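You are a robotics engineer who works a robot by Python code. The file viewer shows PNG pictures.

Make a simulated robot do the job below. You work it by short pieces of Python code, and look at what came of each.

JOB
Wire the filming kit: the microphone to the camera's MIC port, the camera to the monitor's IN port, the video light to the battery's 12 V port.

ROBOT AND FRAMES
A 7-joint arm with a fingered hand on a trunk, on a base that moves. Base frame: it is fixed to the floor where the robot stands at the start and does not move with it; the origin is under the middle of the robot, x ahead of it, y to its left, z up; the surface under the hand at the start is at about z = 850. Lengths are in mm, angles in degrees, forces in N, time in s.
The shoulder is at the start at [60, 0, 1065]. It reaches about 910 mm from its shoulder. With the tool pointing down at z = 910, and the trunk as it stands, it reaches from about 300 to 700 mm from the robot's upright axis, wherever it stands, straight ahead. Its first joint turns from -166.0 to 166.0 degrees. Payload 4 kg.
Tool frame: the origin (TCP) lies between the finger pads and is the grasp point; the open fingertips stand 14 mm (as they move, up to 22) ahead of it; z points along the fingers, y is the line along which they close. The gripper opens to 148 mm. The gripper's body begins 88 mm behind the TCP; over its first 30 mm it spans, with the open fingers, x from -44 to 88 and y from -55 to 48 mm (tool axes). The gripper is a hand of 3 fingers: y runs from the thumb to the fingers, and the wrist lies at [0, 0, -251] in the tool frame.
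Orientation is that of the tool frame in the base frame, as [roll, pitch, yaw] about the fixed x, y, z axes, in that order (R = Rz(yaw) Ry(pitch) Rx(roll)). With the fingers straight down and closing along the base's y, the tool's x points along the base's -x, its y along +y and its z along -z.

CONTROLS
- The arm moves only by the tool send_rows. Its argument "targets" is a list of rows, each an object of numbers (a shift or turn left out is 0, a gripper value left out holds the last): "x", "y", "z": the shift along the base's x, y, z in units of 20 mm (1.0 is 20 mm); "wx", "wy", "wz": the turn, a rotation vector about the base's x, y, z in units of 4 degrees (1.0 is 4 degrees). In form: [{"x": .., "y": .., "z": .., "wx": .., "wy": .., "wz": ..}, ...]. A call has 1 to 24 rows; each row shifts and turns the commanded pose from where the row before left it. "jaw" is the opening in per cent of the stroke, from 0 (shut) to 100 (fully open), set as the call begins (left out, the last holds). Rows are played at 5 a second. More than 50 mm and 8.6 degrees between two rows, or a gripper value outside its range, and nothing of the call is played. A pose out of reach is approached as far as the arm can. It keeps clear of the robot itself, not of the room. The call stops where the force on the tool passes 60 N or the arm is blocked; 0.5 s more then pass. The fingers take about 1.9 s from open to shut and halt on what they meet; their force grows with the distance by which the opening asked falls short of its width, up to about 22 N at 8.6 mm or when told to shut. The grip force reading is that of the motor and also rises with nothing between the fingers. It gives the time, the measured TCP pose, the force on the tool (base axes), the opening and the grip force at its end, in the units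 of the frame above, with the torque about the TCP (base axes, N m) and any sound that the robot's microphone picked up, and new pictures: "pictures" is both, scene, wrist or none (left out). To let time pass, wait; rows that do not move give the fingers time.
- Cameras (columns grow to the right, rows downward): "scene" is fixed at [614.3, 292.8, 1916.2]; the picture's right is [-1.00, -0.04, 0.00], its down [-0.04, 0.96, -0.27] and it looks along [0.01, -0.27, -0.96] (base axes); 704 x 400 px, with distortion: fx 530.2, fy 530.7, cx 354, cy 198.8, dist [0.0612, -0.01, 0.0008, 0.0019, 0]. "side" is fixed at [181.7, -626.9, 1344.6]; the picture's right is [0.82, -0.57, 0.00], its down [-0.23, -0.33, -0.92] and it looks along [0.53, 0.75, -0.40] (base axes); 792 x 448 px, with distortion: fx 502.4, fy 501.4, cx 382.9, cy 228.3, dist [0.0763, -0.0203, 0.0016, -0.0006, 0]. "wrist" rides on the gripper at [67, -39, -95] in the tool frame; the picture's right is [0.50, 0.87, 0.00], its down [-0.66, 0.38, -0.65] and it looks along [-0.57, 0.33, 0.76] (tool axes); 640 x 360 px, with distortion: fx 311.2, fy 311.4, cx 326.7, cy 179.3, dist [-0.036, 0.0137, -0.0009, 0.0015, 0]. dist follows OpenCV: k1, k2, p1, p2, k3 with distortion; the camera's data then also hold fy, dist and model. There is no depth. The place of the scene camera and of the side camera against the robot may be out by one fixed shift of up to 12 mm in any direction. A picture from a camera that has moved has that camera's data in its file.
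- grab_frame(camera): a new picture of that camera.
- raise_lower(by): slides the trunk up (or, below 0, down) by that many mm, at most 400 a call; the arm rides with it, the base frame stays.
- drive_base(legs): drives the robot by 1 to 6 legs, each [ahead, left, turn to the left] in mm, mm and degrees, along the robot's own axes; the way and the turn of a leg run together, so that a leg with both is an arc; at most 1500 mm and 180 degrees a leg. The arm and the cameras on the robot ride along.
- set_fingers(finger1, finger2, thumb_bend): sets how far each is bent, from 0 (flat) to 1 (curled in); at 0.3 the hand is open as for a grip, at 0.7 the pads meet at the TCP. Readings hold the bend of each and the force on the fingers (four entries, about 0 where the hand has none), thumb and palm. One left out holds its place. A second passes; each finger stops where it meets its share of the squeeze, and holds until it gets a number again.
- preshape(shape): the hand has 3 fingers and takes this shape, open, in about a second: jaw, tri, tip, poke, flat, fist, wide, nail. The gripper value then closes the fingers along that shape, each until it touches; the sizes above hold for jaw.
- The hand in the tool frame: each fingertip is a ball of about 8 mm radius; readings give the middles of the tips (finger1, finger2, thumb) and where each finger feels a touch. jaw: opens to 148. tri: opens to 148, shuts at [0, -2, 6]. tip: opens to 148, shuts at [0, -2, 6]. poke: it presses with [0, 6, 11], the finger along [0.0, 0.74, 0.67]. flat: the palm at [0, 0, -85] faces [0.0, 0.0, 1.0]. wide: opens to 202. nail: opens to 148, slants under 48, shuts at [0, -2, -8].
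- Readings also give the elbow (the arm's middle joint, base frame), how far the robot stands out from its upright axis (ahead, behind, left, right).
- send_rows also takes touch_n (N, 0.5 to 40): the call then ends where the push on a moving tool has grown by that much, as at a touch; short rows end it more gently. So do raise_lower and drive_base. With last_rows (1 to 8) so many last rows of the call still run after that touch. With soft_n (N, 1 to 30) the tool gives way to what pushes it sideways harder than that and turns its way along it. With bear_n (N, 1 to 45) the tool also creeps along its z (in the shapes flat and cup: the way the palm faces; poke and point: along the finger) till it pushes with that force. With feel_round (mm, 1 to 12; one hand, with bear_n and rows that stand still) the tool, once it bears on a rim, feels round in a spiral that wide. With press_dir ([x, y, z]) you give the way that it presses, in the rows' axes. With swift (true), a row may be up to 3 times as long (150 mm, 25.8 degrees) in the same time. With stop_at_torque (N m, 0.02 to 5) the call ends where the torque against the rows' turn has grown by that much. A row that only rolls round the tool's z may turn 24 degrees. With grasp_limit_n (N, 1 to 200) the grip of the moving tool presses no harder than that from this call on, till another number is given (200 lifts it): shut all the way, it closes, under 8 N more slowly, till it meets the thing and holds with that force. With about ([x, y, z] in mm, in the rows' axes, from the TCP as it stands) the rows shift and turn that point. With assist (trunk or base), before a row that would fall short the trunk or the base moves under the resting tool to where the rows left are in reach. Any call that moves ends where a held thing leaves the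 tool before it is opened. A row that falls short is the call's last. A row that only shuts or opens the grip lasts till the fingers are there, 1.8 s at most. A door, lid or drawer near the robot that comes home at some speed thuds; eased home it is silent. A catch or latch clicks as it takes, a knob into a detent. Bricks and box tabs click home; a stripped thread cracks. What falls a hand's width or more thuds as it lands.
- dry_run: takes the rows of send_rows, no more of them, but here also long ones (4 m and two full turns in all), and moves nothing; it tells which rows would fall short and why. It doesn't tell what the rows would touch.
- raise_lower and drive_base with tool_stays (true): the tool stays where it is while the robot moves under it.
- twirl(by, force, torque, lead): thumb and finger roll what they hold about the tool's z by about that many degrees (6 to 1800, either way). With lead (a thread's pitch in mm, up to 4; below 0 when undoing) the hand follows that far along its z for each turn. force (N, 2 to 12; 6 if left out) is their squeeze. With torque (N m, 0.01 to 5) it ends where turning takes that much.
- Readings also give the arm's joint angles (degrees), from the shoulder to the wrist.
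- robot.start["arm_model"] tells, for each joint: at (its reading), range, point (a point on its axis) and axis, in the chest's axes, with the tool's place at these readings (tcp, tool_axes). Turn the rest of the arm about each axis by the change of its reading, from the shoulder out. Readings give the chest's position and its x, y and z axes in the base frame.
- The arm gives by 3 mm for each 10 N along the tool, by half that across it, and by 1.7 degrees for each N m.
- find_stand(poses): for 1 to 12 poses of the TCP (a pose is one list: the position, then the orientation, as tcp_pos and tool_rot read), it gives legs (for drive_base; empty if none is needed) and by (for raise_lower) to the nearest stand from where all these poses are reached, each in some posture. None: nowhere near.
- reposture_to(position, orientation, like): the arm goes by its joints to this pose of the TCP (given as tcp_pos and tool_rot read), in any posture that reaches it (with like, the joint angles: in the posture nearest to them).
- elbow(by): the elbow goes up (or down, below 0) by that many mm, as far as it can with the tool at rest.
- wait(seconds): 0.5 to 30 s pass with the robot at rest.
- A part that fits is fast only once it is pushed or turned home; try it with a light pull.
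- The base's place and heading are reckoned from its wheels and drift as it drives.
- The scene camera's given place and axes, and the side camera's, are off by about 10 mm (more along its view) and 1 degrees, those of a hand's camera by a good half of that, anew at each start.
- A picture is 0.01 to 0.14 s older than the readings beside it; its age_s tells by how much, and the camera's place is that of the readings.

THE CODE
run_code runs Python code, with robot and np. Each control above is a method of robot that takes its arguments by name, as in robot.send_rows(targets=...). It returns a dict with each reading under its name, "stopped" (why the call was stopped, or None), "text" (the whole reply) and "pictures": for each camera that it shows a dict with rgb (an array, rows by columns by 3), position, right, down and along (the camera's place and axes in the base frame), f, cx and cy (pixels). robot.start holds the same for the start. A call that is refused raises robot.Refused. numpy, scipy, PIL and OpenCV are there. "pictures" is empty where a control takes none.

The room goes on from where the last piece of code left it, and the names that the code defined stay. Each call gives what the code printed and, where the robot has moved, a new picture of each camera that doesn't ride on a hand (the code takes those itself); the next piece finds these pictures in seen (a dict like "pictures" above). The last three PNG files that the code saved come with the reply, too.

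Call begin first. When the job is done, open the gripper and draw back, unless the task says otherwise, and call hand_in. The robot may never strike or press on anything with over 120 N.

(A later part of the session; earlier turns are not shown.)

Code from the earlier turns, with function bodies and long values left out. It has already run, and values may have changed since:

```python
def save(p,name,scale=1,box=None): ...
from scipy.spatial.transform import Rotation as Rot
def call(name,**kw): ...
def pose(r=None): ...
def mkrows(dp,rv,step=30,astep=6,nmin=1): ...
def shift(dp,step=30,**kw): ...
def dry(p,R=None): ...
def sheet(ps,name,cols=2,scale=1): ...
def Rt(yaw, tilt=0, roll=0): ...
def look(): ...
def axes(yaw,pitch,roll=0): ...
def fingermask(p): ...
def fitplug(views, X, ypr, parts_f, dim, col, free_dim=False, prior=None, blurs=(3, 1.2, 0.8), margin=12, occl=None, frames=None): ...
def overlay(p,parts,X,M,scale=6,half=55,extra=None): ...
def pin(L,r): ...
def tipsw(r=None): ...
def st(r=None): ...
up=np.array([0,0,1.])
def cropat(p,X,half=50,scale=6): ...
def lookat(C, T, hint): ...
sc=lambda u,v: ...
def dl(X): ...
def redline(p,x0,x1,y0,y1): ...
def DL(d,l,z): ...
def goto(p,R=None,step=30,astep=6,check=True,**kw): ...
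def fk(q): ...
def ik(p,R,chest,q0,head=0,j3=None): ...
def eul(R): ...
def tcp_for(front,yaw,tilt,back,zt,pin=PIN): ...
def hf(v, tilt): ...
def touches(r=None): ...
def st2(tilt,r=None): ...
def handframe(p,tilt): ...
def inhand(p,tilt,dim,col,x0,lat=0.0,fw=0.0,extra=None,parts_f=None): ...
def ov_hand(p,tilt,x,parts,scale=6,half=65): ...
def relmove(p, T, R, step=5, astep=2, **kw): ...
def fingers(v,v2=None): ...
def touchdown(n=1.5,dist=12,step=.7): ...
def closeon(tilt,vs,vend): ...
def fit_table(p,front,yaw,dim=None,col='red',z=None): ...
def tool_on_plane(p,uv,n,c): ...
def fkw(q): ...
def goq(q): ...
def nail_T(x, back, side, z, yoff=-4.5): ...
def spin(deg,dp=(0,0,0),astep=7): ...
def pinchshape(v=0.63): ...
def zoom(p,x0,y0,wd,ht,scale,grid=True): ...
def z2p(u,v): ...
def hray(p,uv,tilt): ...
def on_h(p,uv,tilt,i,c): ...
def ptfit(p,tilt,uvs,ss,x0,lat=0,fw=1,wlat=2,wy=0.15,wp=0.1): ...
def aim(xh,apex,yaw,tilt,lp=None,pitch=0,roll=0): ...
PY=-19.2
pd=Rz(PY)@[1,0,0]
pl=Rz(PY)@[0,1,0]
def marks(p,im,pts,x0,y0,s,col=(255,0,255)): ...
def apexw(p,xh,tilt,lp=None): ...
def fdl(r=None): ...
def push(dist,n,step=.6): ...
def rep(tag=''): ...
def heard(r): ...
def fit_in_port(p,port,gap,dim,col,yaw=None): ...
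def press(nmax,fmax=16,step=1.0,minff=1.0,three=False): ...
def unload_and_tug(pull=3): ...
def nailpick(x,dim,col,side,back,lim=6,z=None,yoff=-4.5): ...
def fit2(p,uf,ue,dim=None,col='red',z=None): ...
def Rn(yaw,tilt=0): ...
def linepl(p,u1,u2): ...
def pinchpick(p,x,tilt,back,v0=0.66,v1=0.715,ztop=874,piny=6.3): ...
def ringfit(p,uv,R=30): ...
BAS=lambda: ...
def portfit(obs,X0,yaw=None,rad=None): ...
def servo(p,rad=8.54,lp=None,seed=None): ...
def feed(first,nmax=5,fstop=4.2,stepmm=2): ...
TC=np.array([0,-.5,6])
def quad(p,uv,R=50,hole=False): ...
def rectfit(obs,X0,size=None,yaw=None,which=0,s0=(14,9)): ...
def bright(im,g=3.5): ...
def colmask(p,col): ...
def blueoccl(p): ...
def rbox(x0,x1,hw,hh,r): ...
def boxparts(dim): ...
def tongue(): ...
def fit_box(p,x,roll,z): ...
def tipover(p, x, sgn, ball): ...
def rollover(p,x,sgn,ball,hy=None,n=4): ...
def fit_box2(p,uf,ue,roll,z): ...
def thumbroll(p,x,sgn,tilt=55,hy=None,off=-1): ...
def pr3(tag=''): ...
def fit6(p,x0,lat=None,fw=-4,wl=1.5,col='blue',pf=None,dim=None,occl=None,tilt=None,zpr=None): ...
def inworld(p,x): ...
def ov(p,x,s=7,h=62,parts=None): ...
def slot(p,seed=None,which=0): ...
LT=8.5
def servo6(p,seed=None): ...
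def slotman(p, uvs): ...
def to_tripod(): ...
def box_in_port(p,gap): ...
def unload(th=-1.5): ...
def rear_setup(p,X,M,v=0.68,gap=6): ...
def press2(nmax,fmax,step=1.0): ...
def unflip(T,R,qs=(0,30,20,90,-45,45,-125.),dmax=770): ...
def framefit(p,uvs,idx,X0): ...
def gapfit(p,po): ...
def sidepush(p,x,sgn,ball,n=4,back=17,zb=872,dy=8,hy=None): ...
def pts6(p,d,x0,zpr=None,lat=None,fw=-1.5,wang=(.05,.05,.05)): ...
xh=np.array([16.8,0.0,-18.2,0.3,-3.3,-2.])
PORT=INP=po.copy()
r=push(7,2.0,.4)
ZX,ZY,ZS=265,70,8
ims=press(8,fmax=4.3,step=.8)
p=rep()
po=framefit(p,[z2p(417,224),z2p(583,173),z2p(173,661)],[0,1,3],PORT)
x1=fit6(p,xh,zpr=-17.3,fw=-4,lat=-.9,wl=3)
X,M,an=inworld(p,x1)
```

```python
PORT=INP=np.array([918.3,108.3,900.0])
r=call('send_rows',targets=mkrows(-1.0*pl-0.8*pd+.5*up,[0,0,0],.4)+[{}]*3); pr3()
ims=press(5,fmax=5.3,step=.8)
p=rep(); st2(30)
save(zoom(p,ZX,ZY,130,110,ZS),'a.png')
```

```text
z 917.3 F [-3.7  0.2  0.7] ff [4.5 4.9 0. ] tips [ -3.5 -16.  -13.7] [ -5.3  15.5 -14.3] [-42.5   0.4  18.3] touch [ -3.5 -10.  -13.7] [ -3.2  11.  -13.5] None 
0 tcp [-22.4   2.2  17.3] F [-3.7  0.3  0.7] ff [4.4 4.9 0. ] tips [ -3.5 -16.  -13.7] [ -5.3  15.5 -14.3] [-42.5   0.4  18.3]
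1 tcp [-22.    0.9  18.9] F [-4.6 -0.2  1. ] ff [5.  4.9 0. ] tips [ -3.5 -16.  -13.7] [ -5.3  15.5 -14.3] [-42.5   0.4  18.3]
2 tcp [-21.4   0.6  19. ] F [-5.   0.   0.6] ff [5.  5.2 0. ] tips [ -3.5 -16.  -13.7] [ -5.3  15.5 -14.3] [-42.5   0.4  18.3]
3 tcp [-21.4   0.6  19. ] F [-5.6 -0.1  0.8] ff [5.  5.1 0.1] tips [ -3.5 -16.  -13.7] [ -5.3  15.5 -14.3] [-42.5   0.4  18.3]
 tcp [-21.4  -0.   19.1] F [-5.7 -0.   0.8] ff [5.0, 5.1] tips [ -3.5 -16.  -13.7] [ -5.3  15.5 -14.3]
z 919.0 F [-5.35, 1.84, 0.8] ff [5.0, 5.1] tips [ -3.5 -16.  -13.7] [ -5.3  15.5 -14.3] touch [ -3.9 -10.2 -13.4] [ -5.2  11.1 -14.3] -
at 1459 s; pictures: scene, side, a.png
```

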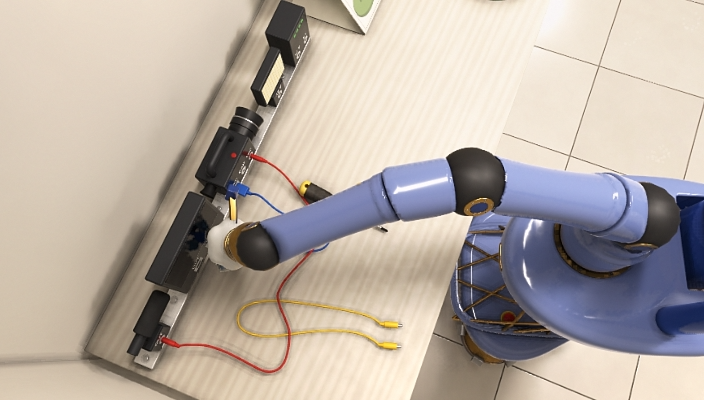

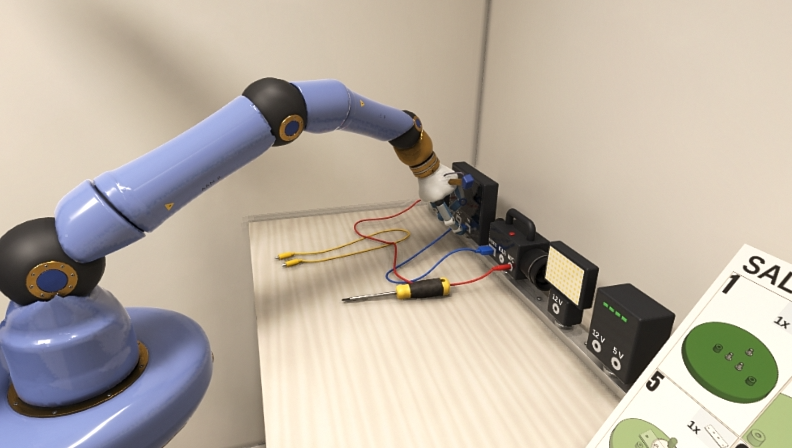

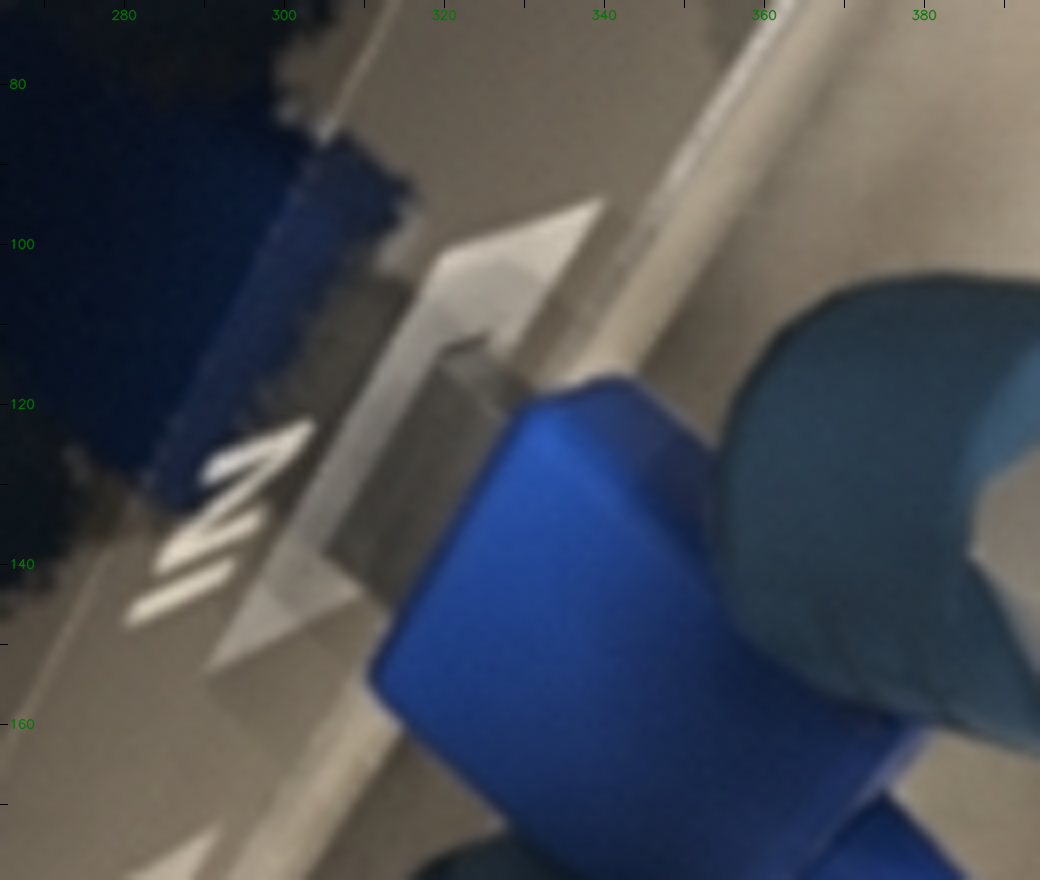

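```python
ims=press(4,fmax=7.0,step=.8)
p=rep(); st2(30)
save(zoom(p,ZX,ZY,130,110,ZS),'a.png')
```

```text
0 tcp [-18.1   1.   18.6] F [-1.9  0.   0. ] ff [3.2 3.2 0. ] tips [ -3.2 -13.9 -11.7] [ -3.5  15.1 -13.3] [-42.5   0.4  18.3]
1 tcp [-17.9   1.4  18.7] F [-2.4 -0.3  0. ] ff [3.5 3.3 0.1] tips [ -3.2 -13.9 -11.7] [ -3.5  15.1 -13.3] [-42.5   0.4  18.3]
2 tcp [-18.7   1.3  18.4] F [-3.3  0.   0.1] ff [3.7 3.7 0.1] tips [ -4.9 -13.9 -12.4] [ -3.5  15.1 -13.3] [-42.5   0.4  18.3]
3 tcp [-16.1   2.5  18.5] F [-4.2 -0.2  0.8] ff [4.1 3.5 0. ] tips [ -4.9 -13.9 -12.4] [ -4.5  14.9 -13.8] [-42.5   0.4  18.3]
 tcp [-16.1   1.1  19.1] F [-4.  -0.7  0.4] ff [4.0, 3.5] tips [ -4.9 -13.9 -12.4] [ -4.5  14.9 -13.8]
z 918.5 F [-4.03, 0.66, 0.41] ff [4.0, 3.5] tips [ -4.9 -13.9 -12.4] [ -4.5  14.9 -13.8] touch [ -4.1 -10.2 -12.7] [ -3.6  11.3 -13.8] -
at 1464 s; pictures: scene, side, a.png
```

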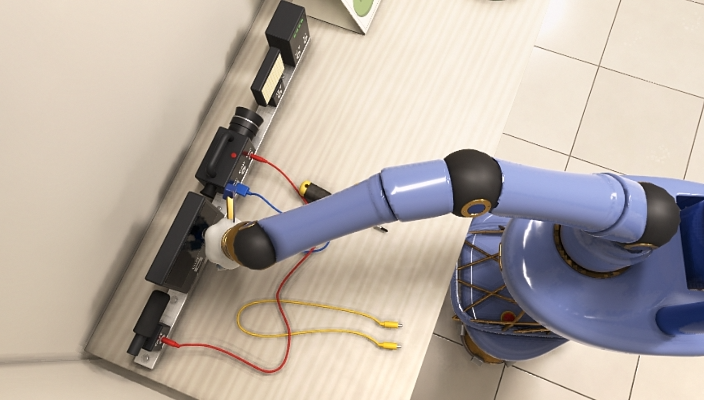

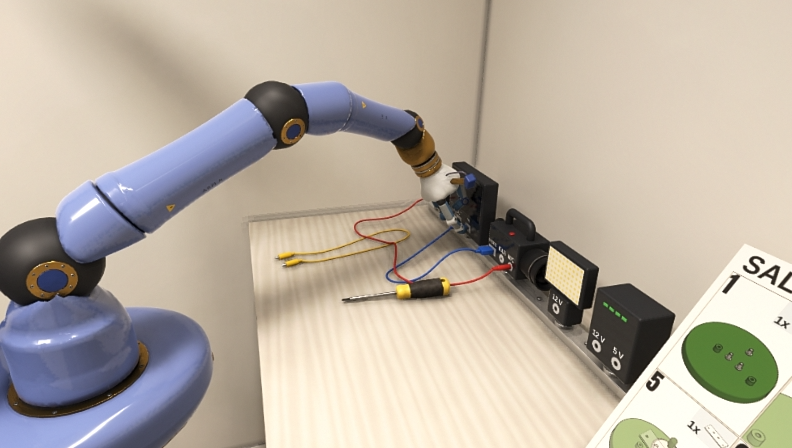

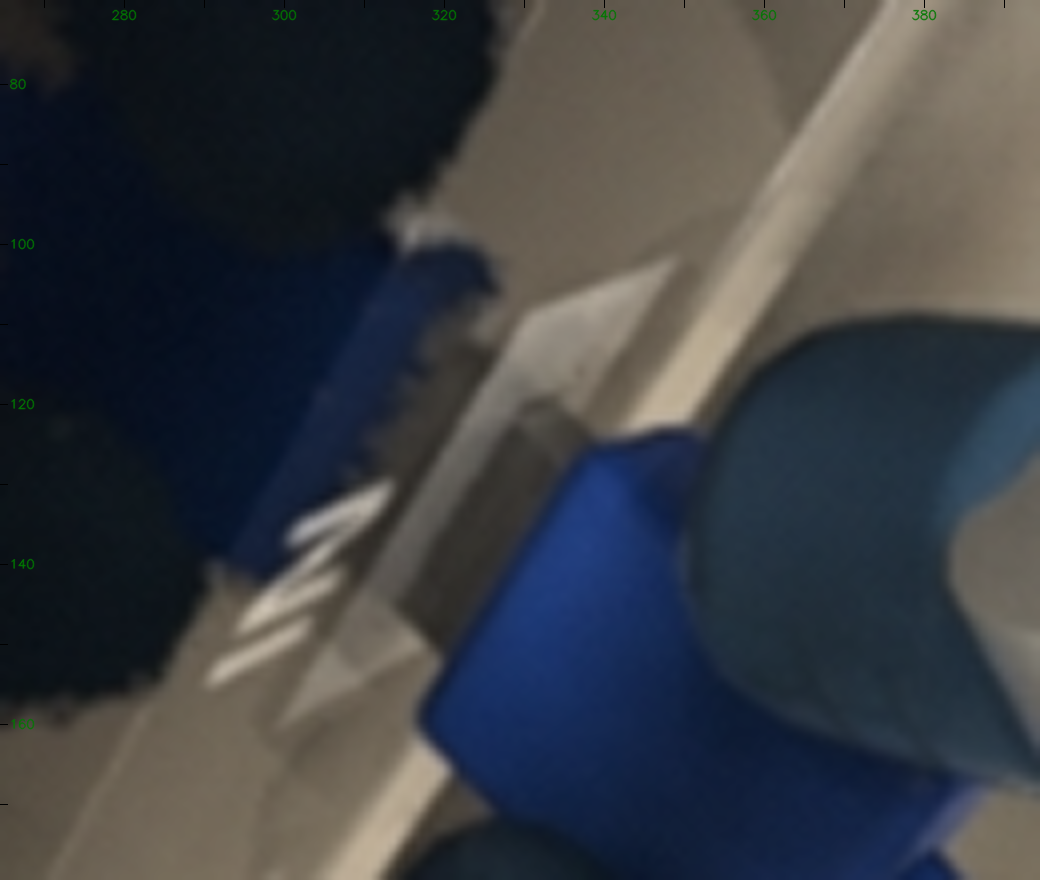

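```python
unload(-0.8)
r=fingers(0.66); pr3(); r=fingers(0.61); pr3()
p1=look()
r=shift(-6*pd+14*up,step=2); p2=rep()
sheet([zoom(p1,ZX,ZY,150,140,4),zoom(p2,ZX,ZY-10,150,140,4)],'a.png')
```

```text
unloaded 3 [0.4 0.3 0.1] [-18.8   1.1  19.5]
 z 919.3 F [-0.2 -0.1 -0.1] ff [6.1 6.  0.1] tips [ -3.1 -16.5  -9.8] [-4.2 15.6 -9.9] [-42.5   0.4  18.3] touch [ -3.9 -10.  -10.2] [ -3.5  11.2 -10.5] None 
 z 919.6 F [-0.1 -0.2 -0.3] ff [0.1 0.1 0.1] tips [ -6.8 -22.2 -12.2] [ -8.1  21.8 -12.2] [-42.5   0.4  18.3] touch 
 tcp [-24.4   0.6  33.2] F [ 0.2 -0.3  0.1] ff [0.1, 0.0] tips [ -7.8 -20.  -11.3] [ -7.1  20.6 -11. ]
at 1471 s; pictures: scene, side, a.png
```

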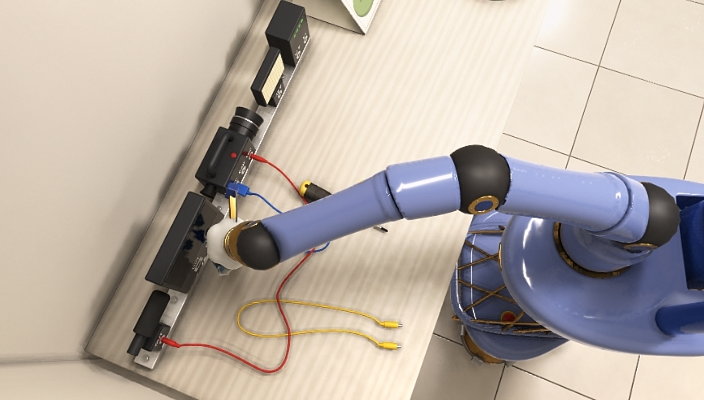

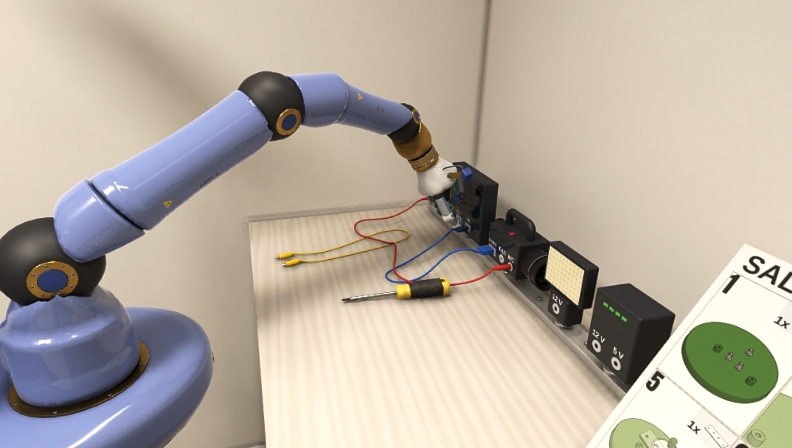

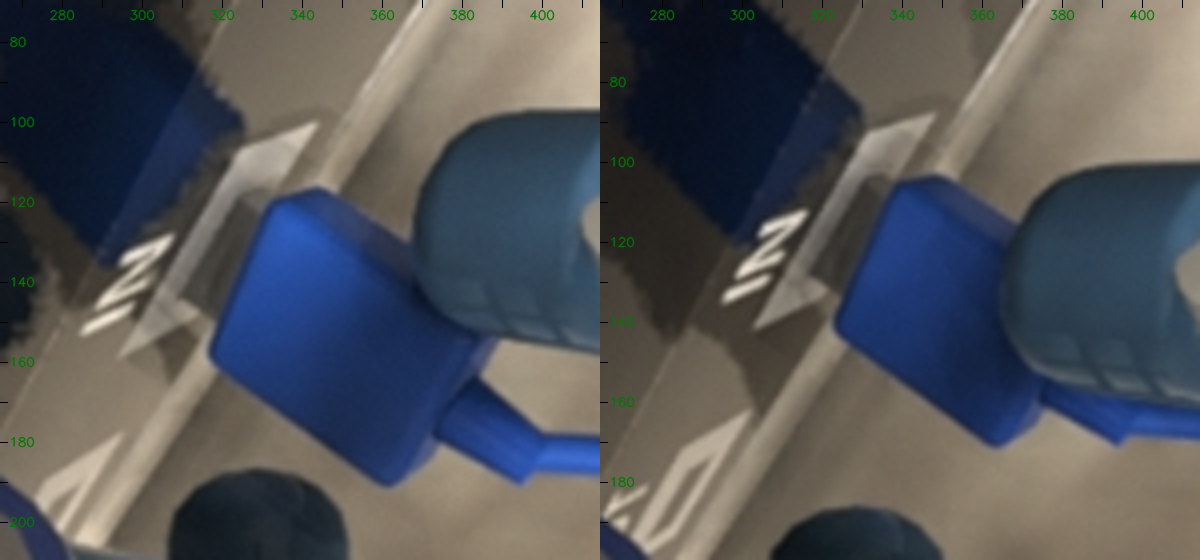

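```python
r=shift(-25*pd+20*up,step=6); r=shift(-90*pd+10*up,step=15); print(dl(pose()[0]))
to_tripod()
for t in (45,60,68,75):
    T=DL(700,408,950) ; print(t,dry(T,Rt(PY,t))[:80])
    r=goto(T,Rt(PY,t),step=10,astep=3); print(r['joint angles'],dl(r['elbow']),r['chest position'])
TILT=75; r=call('wait',seconds=.5); p=look(); save(p,'a.png',2); pr3()
```

```text
[690.9 408.6 962.3]
[[22.3, 12.6, 6.4], [-22.4, 13.1, 5.7], [0.5, -25.8, 6.1]] tip
45 every row is in reach
fingertips at the last pose, as now bent (base frame): [[7
[-11.6, 34.2, 8.0, 97.2, -74.6, 30.3, -82.1] [ 320.3  229.  1311.5] [105.2, 61.8, 1053.5]
60 every row is in reach
fingertips at the last pose, as now bent (base frame): [[7
[-20.4, 35.2, -0.2, 106.2, -111.2, 35.9, -41.6] [ 309.   255.5 1309. ] [105.2, 61.6, 1053.5]
68 every row is in reach
fingertips at the last pose, as now bent (base frame): [[7
[-22.2, 38.3, -0.4, 108.9, -121.8, 46.1, -30.1] [ 314.1  269.4 1295.2] [105.2, 61.7, 1053.5]
75 every row is in reach
fingertips at the last pose, as now bent (base frame): [[7
[-23.4, 41.4, -1.0, 109.9, -127.5, 54.8, -22.7] [ 319.2  284.9 1281.7] [105.1, 61.7, 1053.5]
 z 949.2 F [-0.2  0.4 -0. ] ff [0.  0.  0.1] tips [  2.9 -22.3 -13.8] [  2.1  22.4 -14.1] [12.6 -0.5 23.3] touch
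at 1485 s; pictures: scene, side, a.png
```

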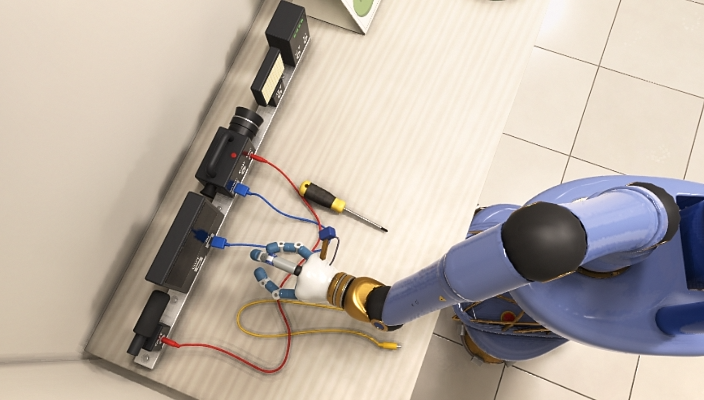

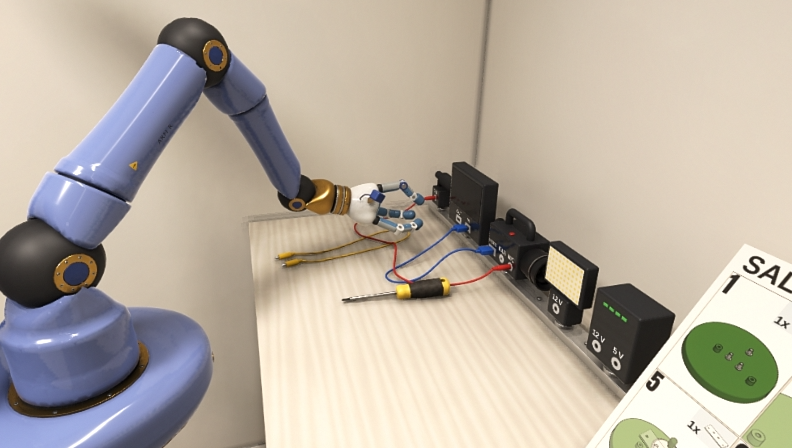

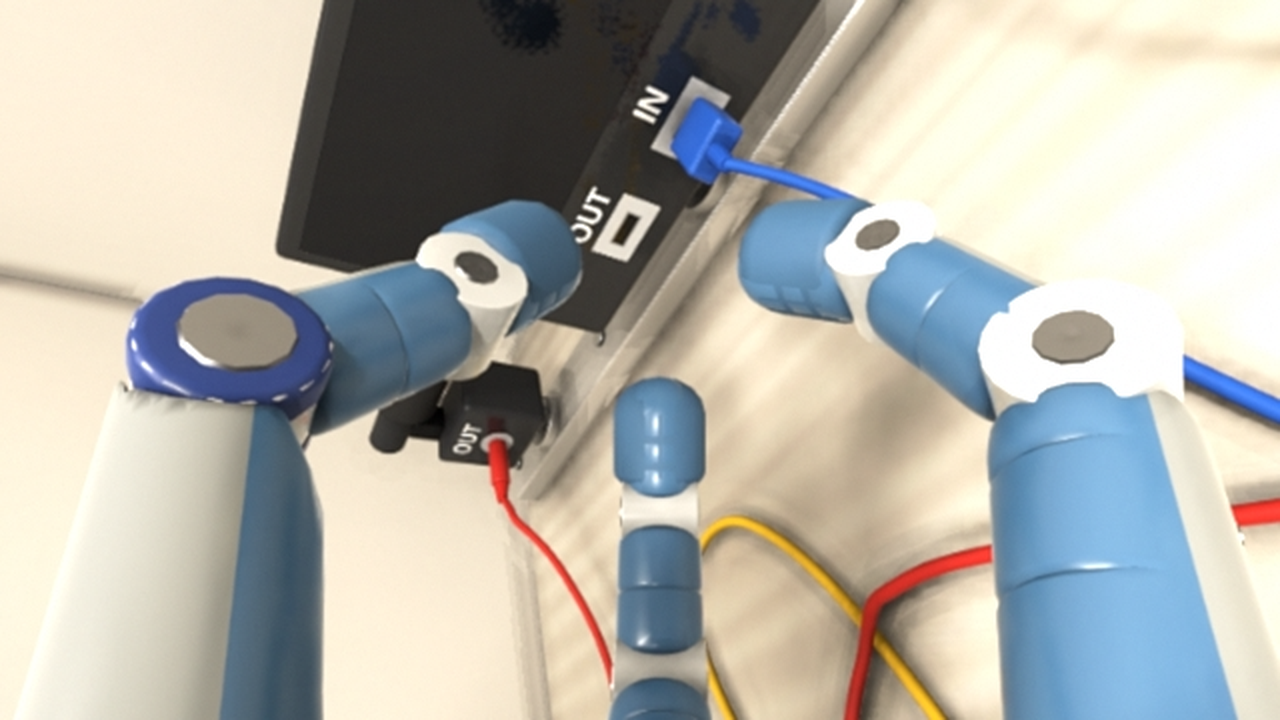

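```python
print(TC)
R=Rt(PY,75); G=PORT-(4.5+20+22)*pd+10*up; T=G-R@TC
print(dry(T,R)[:60])
r=goto(T+[0,0,12]-15*pd,R,step=10); r=goto(T,R,step=4); p=rep(); pr3()
print(r['joint angles'])
ZX,ZY,ZS=255,75,7
save(zoom(p,ZX,ZY,140,130,ZS),'a.png'); save(p,'b.png',2)
```

```text
[ 0.  -0.5  6. ]
every row is in reach
fingertips at the last pose, as now be
 tcp [-50.8  -1.   11.4] F [-0.3  0.1 -0.1] ff [0.0, 0.0] tips [  2.9 -22.3 -13.8] [  2.1  22.4 -14.1]
 z 911.9 F [-0.3  0.1 -0.1] ff [0. 0. 0.] tips [  2.9 -22.3 -13.8] [  2.1  22.4 -14.1] [12.6 -0.5 23.3] touch 
[-18.6, 52.8, -2.9, 94.1, -131.7, 48.4, -23.2]
at 1489 s; pictures: scene, side, a.png, b.png
```

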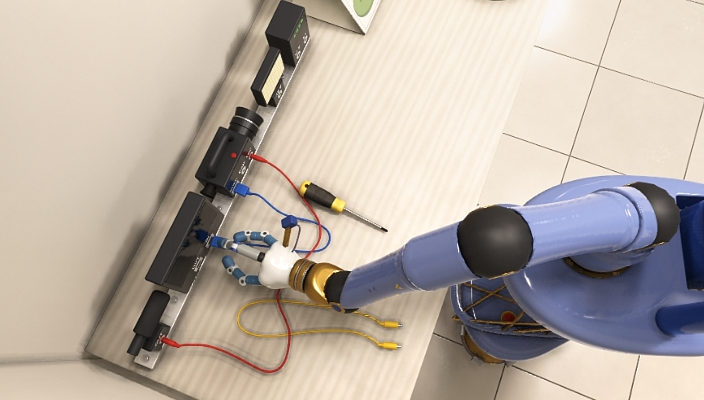

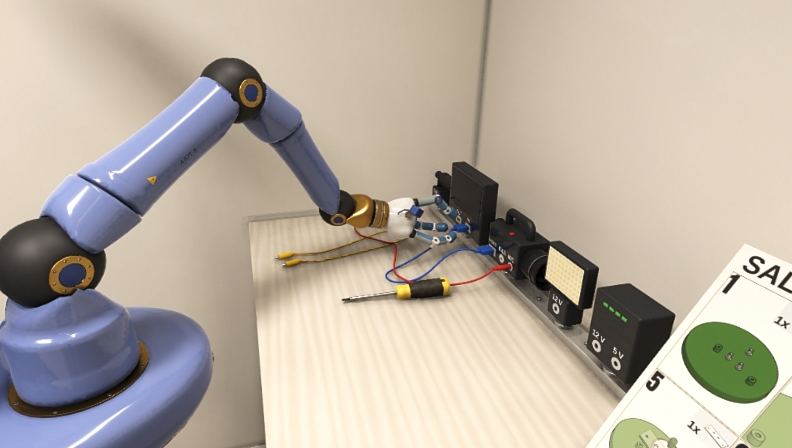

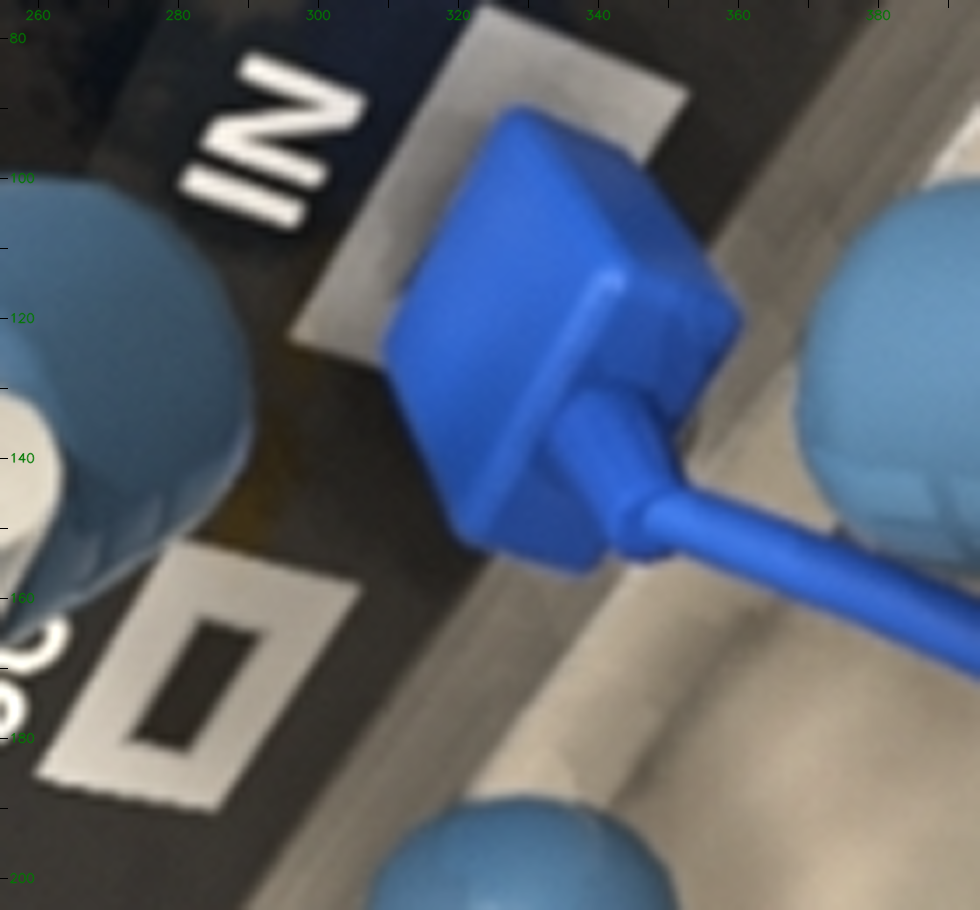

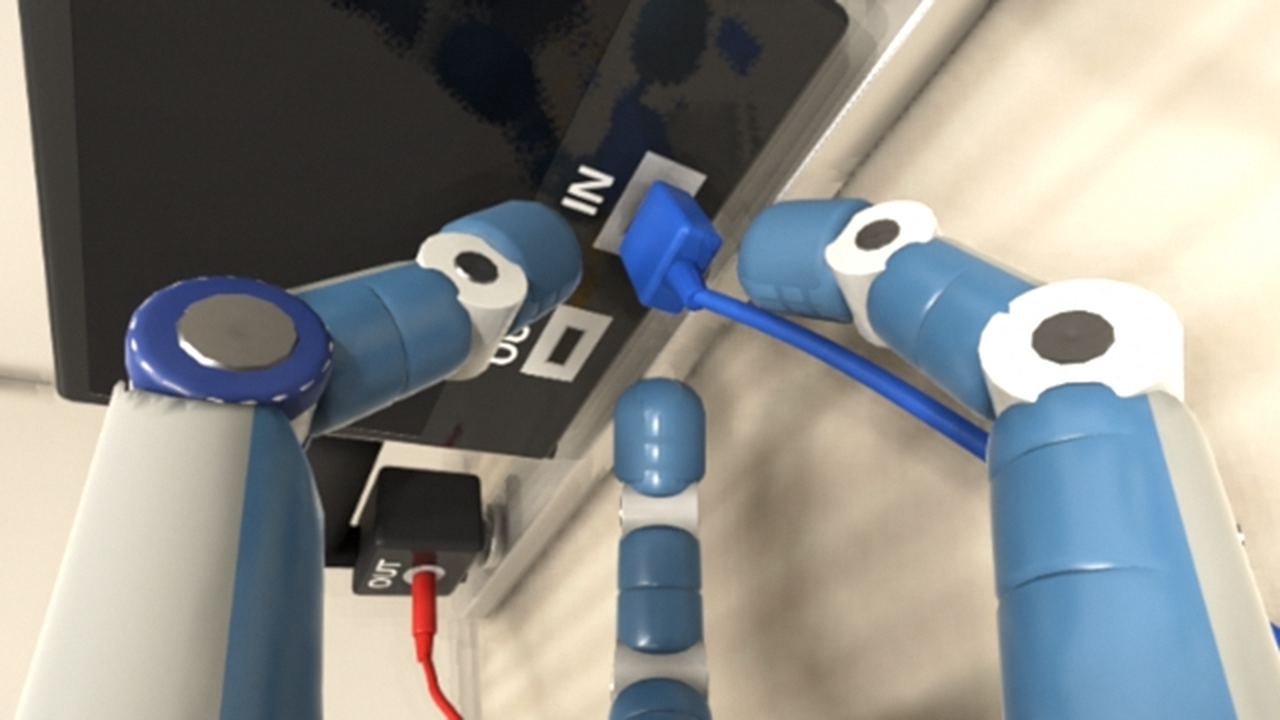

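```python
po=framefit(p,[z2p(482,2),z2p(692,92),z2p(287,340)],[0,1,3],PORT)
pout=framefit(p,[z2p(175,537),z2p(364,587),z2p(216,815),z2p(31,777)],[0,1,2,3],PORT+50*pl); print((pout-po)@BAS(), (po-PORT)@BAS())
O,Rr=handframe(p,TILT); x0=np.r_[Rr.T@(po-4.5*pd-O),0,5,0]
xa=pts6(p,{'FTR':z2p(516,110),'FTL':z2p(388,350),'RTR':z2p(611,278),'RTL':z2p(463,532),'RBR':z2p(738,320),'rel':z2p(650,520)},x0,zpr=x0[2],fw=x0[0],lat=x0[1])
X,M,an=inworld(p,xa); print((X-po)@BAS(),an)
xf=fit6(p,xa,zpr=x0[2],fw=x0[0]+2,lat=x0[1],wl=1.5); X,M,an=inworld(p,xf); print((X-po)@BAS(),an)
sheet([ov(p,xa,6,60),ov(p,xf,6,60)],'a.png')
```

```text
frame [916.5 108.3 900.3 -19. ] [-0.   0.1  0.2  0.1 -0.2 -0.2  0.2]
frame [930.4 154.3 901.1 -19.1] [-0.5  0.1  0.4  0.1  0.  -0.3  0.2  0.1  0.1]
[-2.  48.   0.8] [-1.7 -0.5  0.3]
pts6 [ 46.    1.  -11.4   9.4  -4.1   0. ] res [-0.8 -0.5 -0.3 -0.  -0.2 -1.2 -0.3  0.7  0.9  0.5 -0.2  0.4 -1.2 -0.2  0.5 -0.2  0. ]
[-3.5  0.  -0.9] [-9.7 -4.2  0.1]
[-5.3 -0.9  1. ] [-8.9 -2.2  1. ]
at 1489 s; pictures: a.png
```

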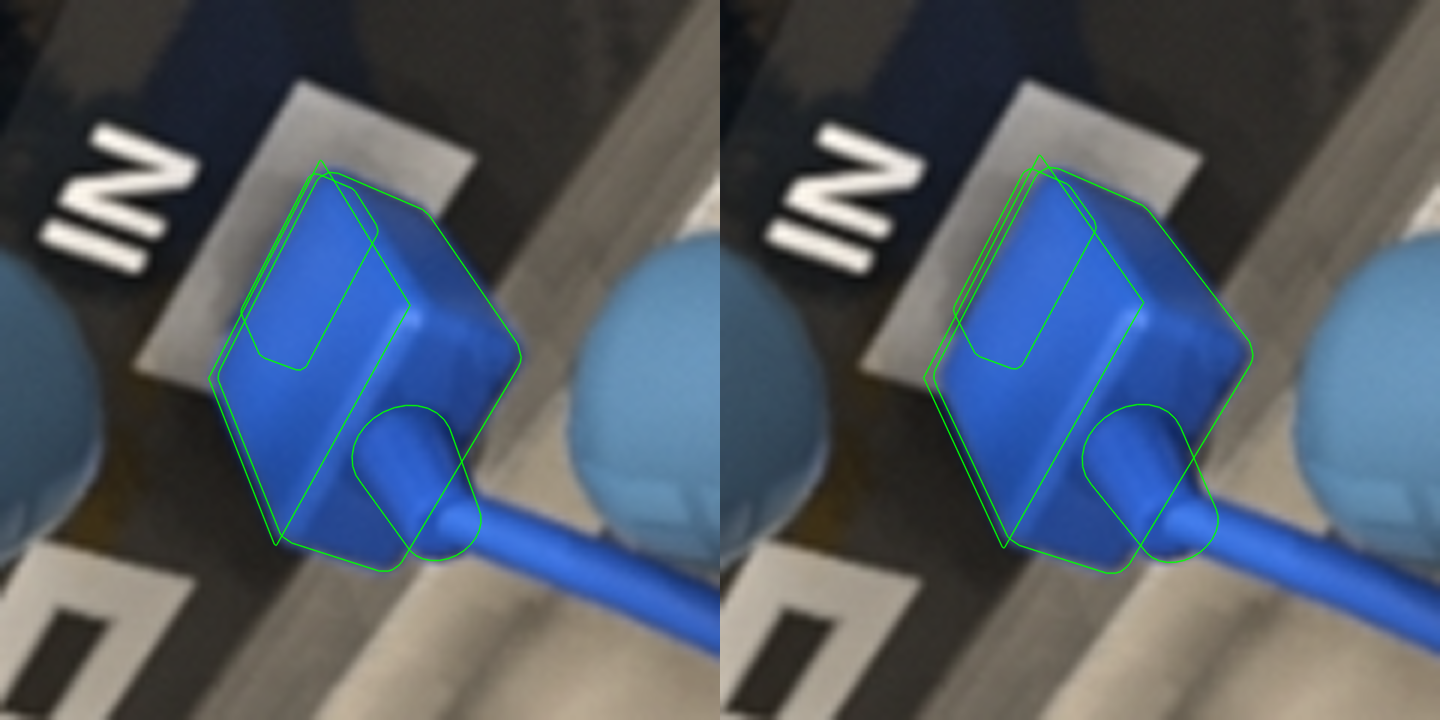

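```python
PORT=po.copy()
Xf=po-4.5*pd-0.5*pl; a=axes(-9.5,-3)[:,0]
G=Xf-20*a-5.2*up; R=Rt(-11,75); T=G-R@TC
print((T-po)@BAS(), dry(T,R)[:50])
r=relmove(p,T+[0,0,4]-8*pd,R,step=2,astep=1.2); p=rep(); pr3()
O,Rr=handframe(p,TILT); x0=np.r_[Rr.T@(Xf-O),1.5,-3,0]
xf=fit6(p,x0,zpr=x0[2],fw=x0[0],lat=x0[1],wl=1.); X,M,an=inworld(p,xf); print(xf,(X-po)@BAS(),an)
sheet([ov(p,xf,5,70),cropat(p,X,140,2.5)],'a.png')
```

```text
[-30.1  -4.7  -3.1] every row is in reach
fingertips at the last pose,
 tcp [-36.6  -3.7   1.6] F [-0.5 -0.2  0.3] ff [0.0, 0.0] tips [  2.9 -22.3 -13.8] [  2.1  22.4 -14.1]
 z 901.6 F [-0.5 -0.2  0.3] ff [0. 0. 0.] tips [  2.9 -22.3 -13.8] [  2.1  22.4 -14.1] [12.6 -0.5 23.3] touch 
[32.2 -1.  -0.1  2.4 -2.8  1.6] [-4.1 -1.2  1.6] [-8.8 -3.1  1.4]
crop origin 174 -23 scale 2.5
at 1492 s; pictures: scene, side, a.png
```

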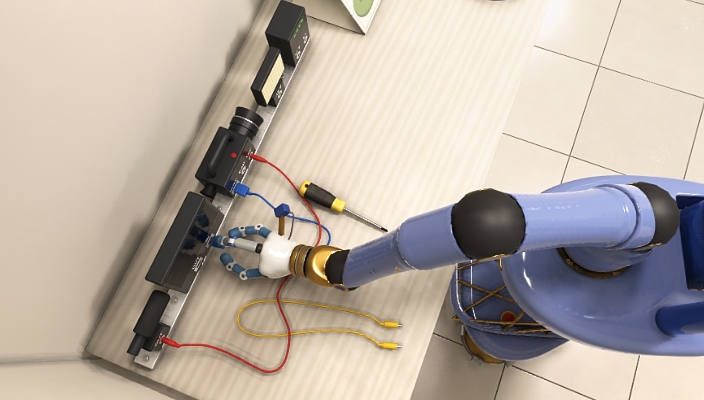

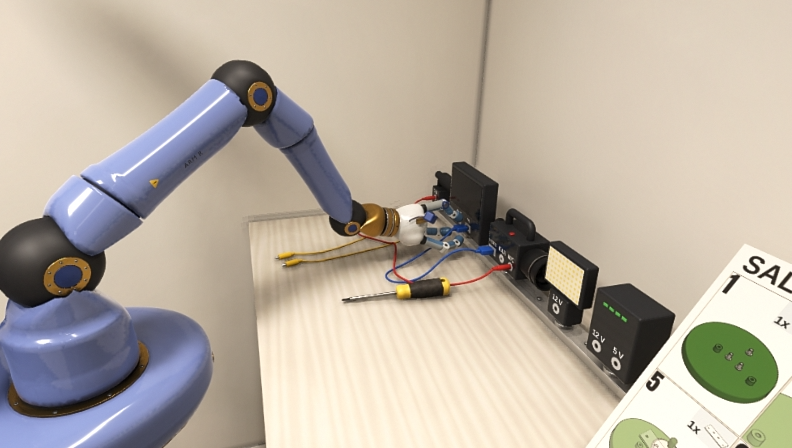

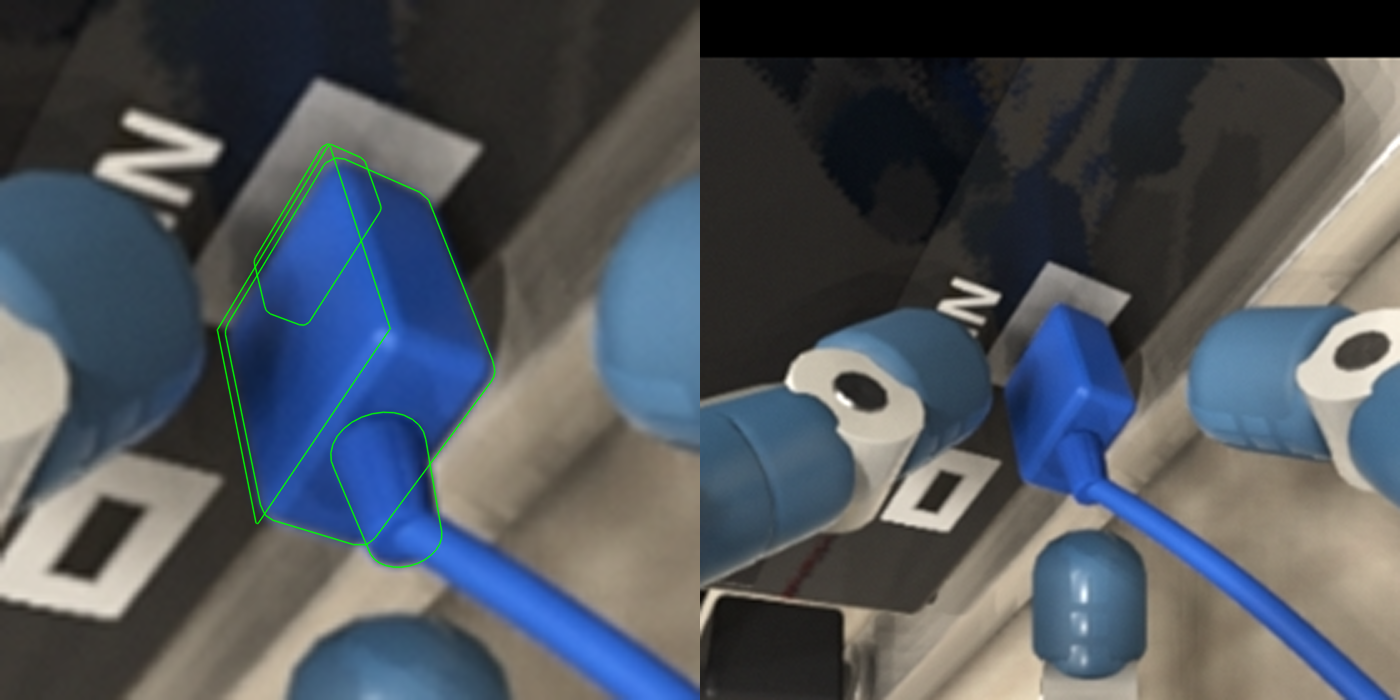

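```python
print(hf(TC,75))
dlt=Rr@(np.array([12.3,-1.3,-4.9])-hf(TC,75)); print(dlt@BAS())
r=shift(dlt,step=1.5); pa=rep()
r=call('send_rows',targets=[{}]*12,jaw=0,grasp_limit_n=6); r=call('wait',seconds=1); pr3(); pb=look()
ZX,ZY,ZS=250,70,4
sheet([zoom(pa,ZX,ZY,170,160,ZS),zoom(pb,ZX,ZY,170,160,ZS)],'a.png')
```

```text
[ 5.9 -0.  -1.1]
[ 6.5 -0.4 -3.9]
 tcp [-31.4  -4.1  -1.8] F [-0.1 -0.2 -0. ] ff [0.0, 0.1] tips [  2.9 -22.3 -13.8] [  2.1  22.4 -14.1]
 z 898.8 F [ 0.5 -0.   1.1] ff [2.5 3.2 6.4] tips [  2.9 -13.3  -8. ] [ 4.6 10.7 -8.9] [10.2  0.1 14.5] touch [ 3.1 -9.9 -4.2] [ 4.1 11.3 -2. ] [10.7  0.4  7.3]
at 1498 s; pictures: scene, side, a.png
```

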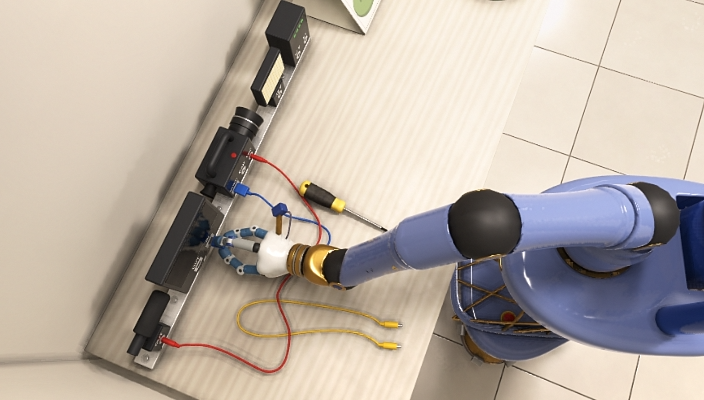

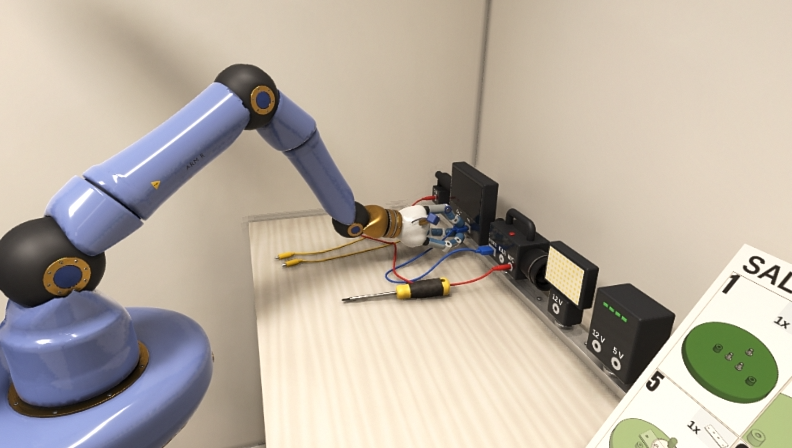

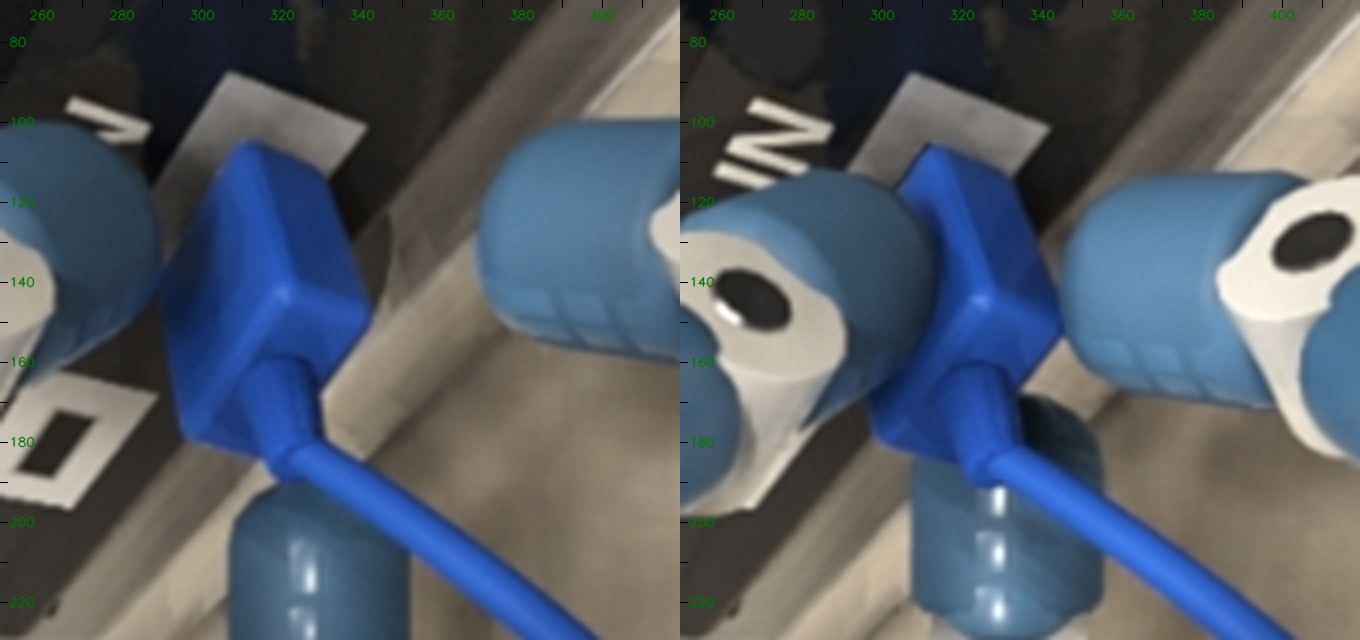

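```python
ab=(PORT+2*pd-pose()[0])
for k in range(2):
    r=call('send_rows',targets=mkrows([0,0,0],[0,0,-4.3],5,.8)+[{}]*3,about=(PORT+1*pd-pose()[0]).tolist()); heard(r); pr3()
r=call('send_rows',targets=[{}]*6,jaw=0,grasp_limit_n=14); r=call('wait',seconds=1); pr3(); pb=rep()
O,Rr=handframe(pb,TILT); x0=np.r_[Rr.T@(PORT-4.3*pd-O),0,0,0]
xf=fit6(pb,x0,zpr=x0[2],fw=x0[0],lat=x0[1],wl=1.); X,M,an=inworld(pb,xf); print(xf,(X-PORT)@BAS(),an)
sheet([zoom(pb,ZX,ZY,160,160,4),ov(pb,xf,5,64)],'a.png')
```

```text
z 898.2 F [ 0.  -0.6  0.9] ff [2.5 3.1 6.4] tips [  2.9 -13.   -8.1] [ 3.1 10.7 -8.1] [10.2  0.1 14.5] touch [  3.5 -10.2  -2.8] [ 3.9 11.1 -1.4] [10.4  0.8  7.5] 
 z 899.1 F [-0.2 -0.7  0.9] ff [2.6 3.5 6.5] tips [  2.9 -13.   -8.1] [ 3.1 10.7 -8.1] [10.2  0.1 14.5] touch [ 3.3 -9.7 -3.4] [ 3.4 11.  -2.4] [10.2  0.2  7.9] 
 z 899.2 F [-0.1 -0.6  1.2] ff [ 6.8  6.8 13.3] tips [  3.5 -11.7  -8.3] [ 3.3 10.5 -7.2] [ 8.9 -0.3 13. ] touch [ 2.8 -9.1 -3.4] [ 3.4 10.6 -1.6] [9.1 0.4 7.7] 
 tcp [-31.5   1.1  -1.5] F [-0.1 -0.4  1.4] ff [6.8, 6.7] tips [  3.5 -11.7  -8.3] [ 3.3 10.5 -7.2]
[24.5 -0.7  3.7  1.8  2.2  3.4] [-6.8 -0.7  1.8] [-17.7   2.3   3.2]
at 1504 s; pictures: scene, side, a.png
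```

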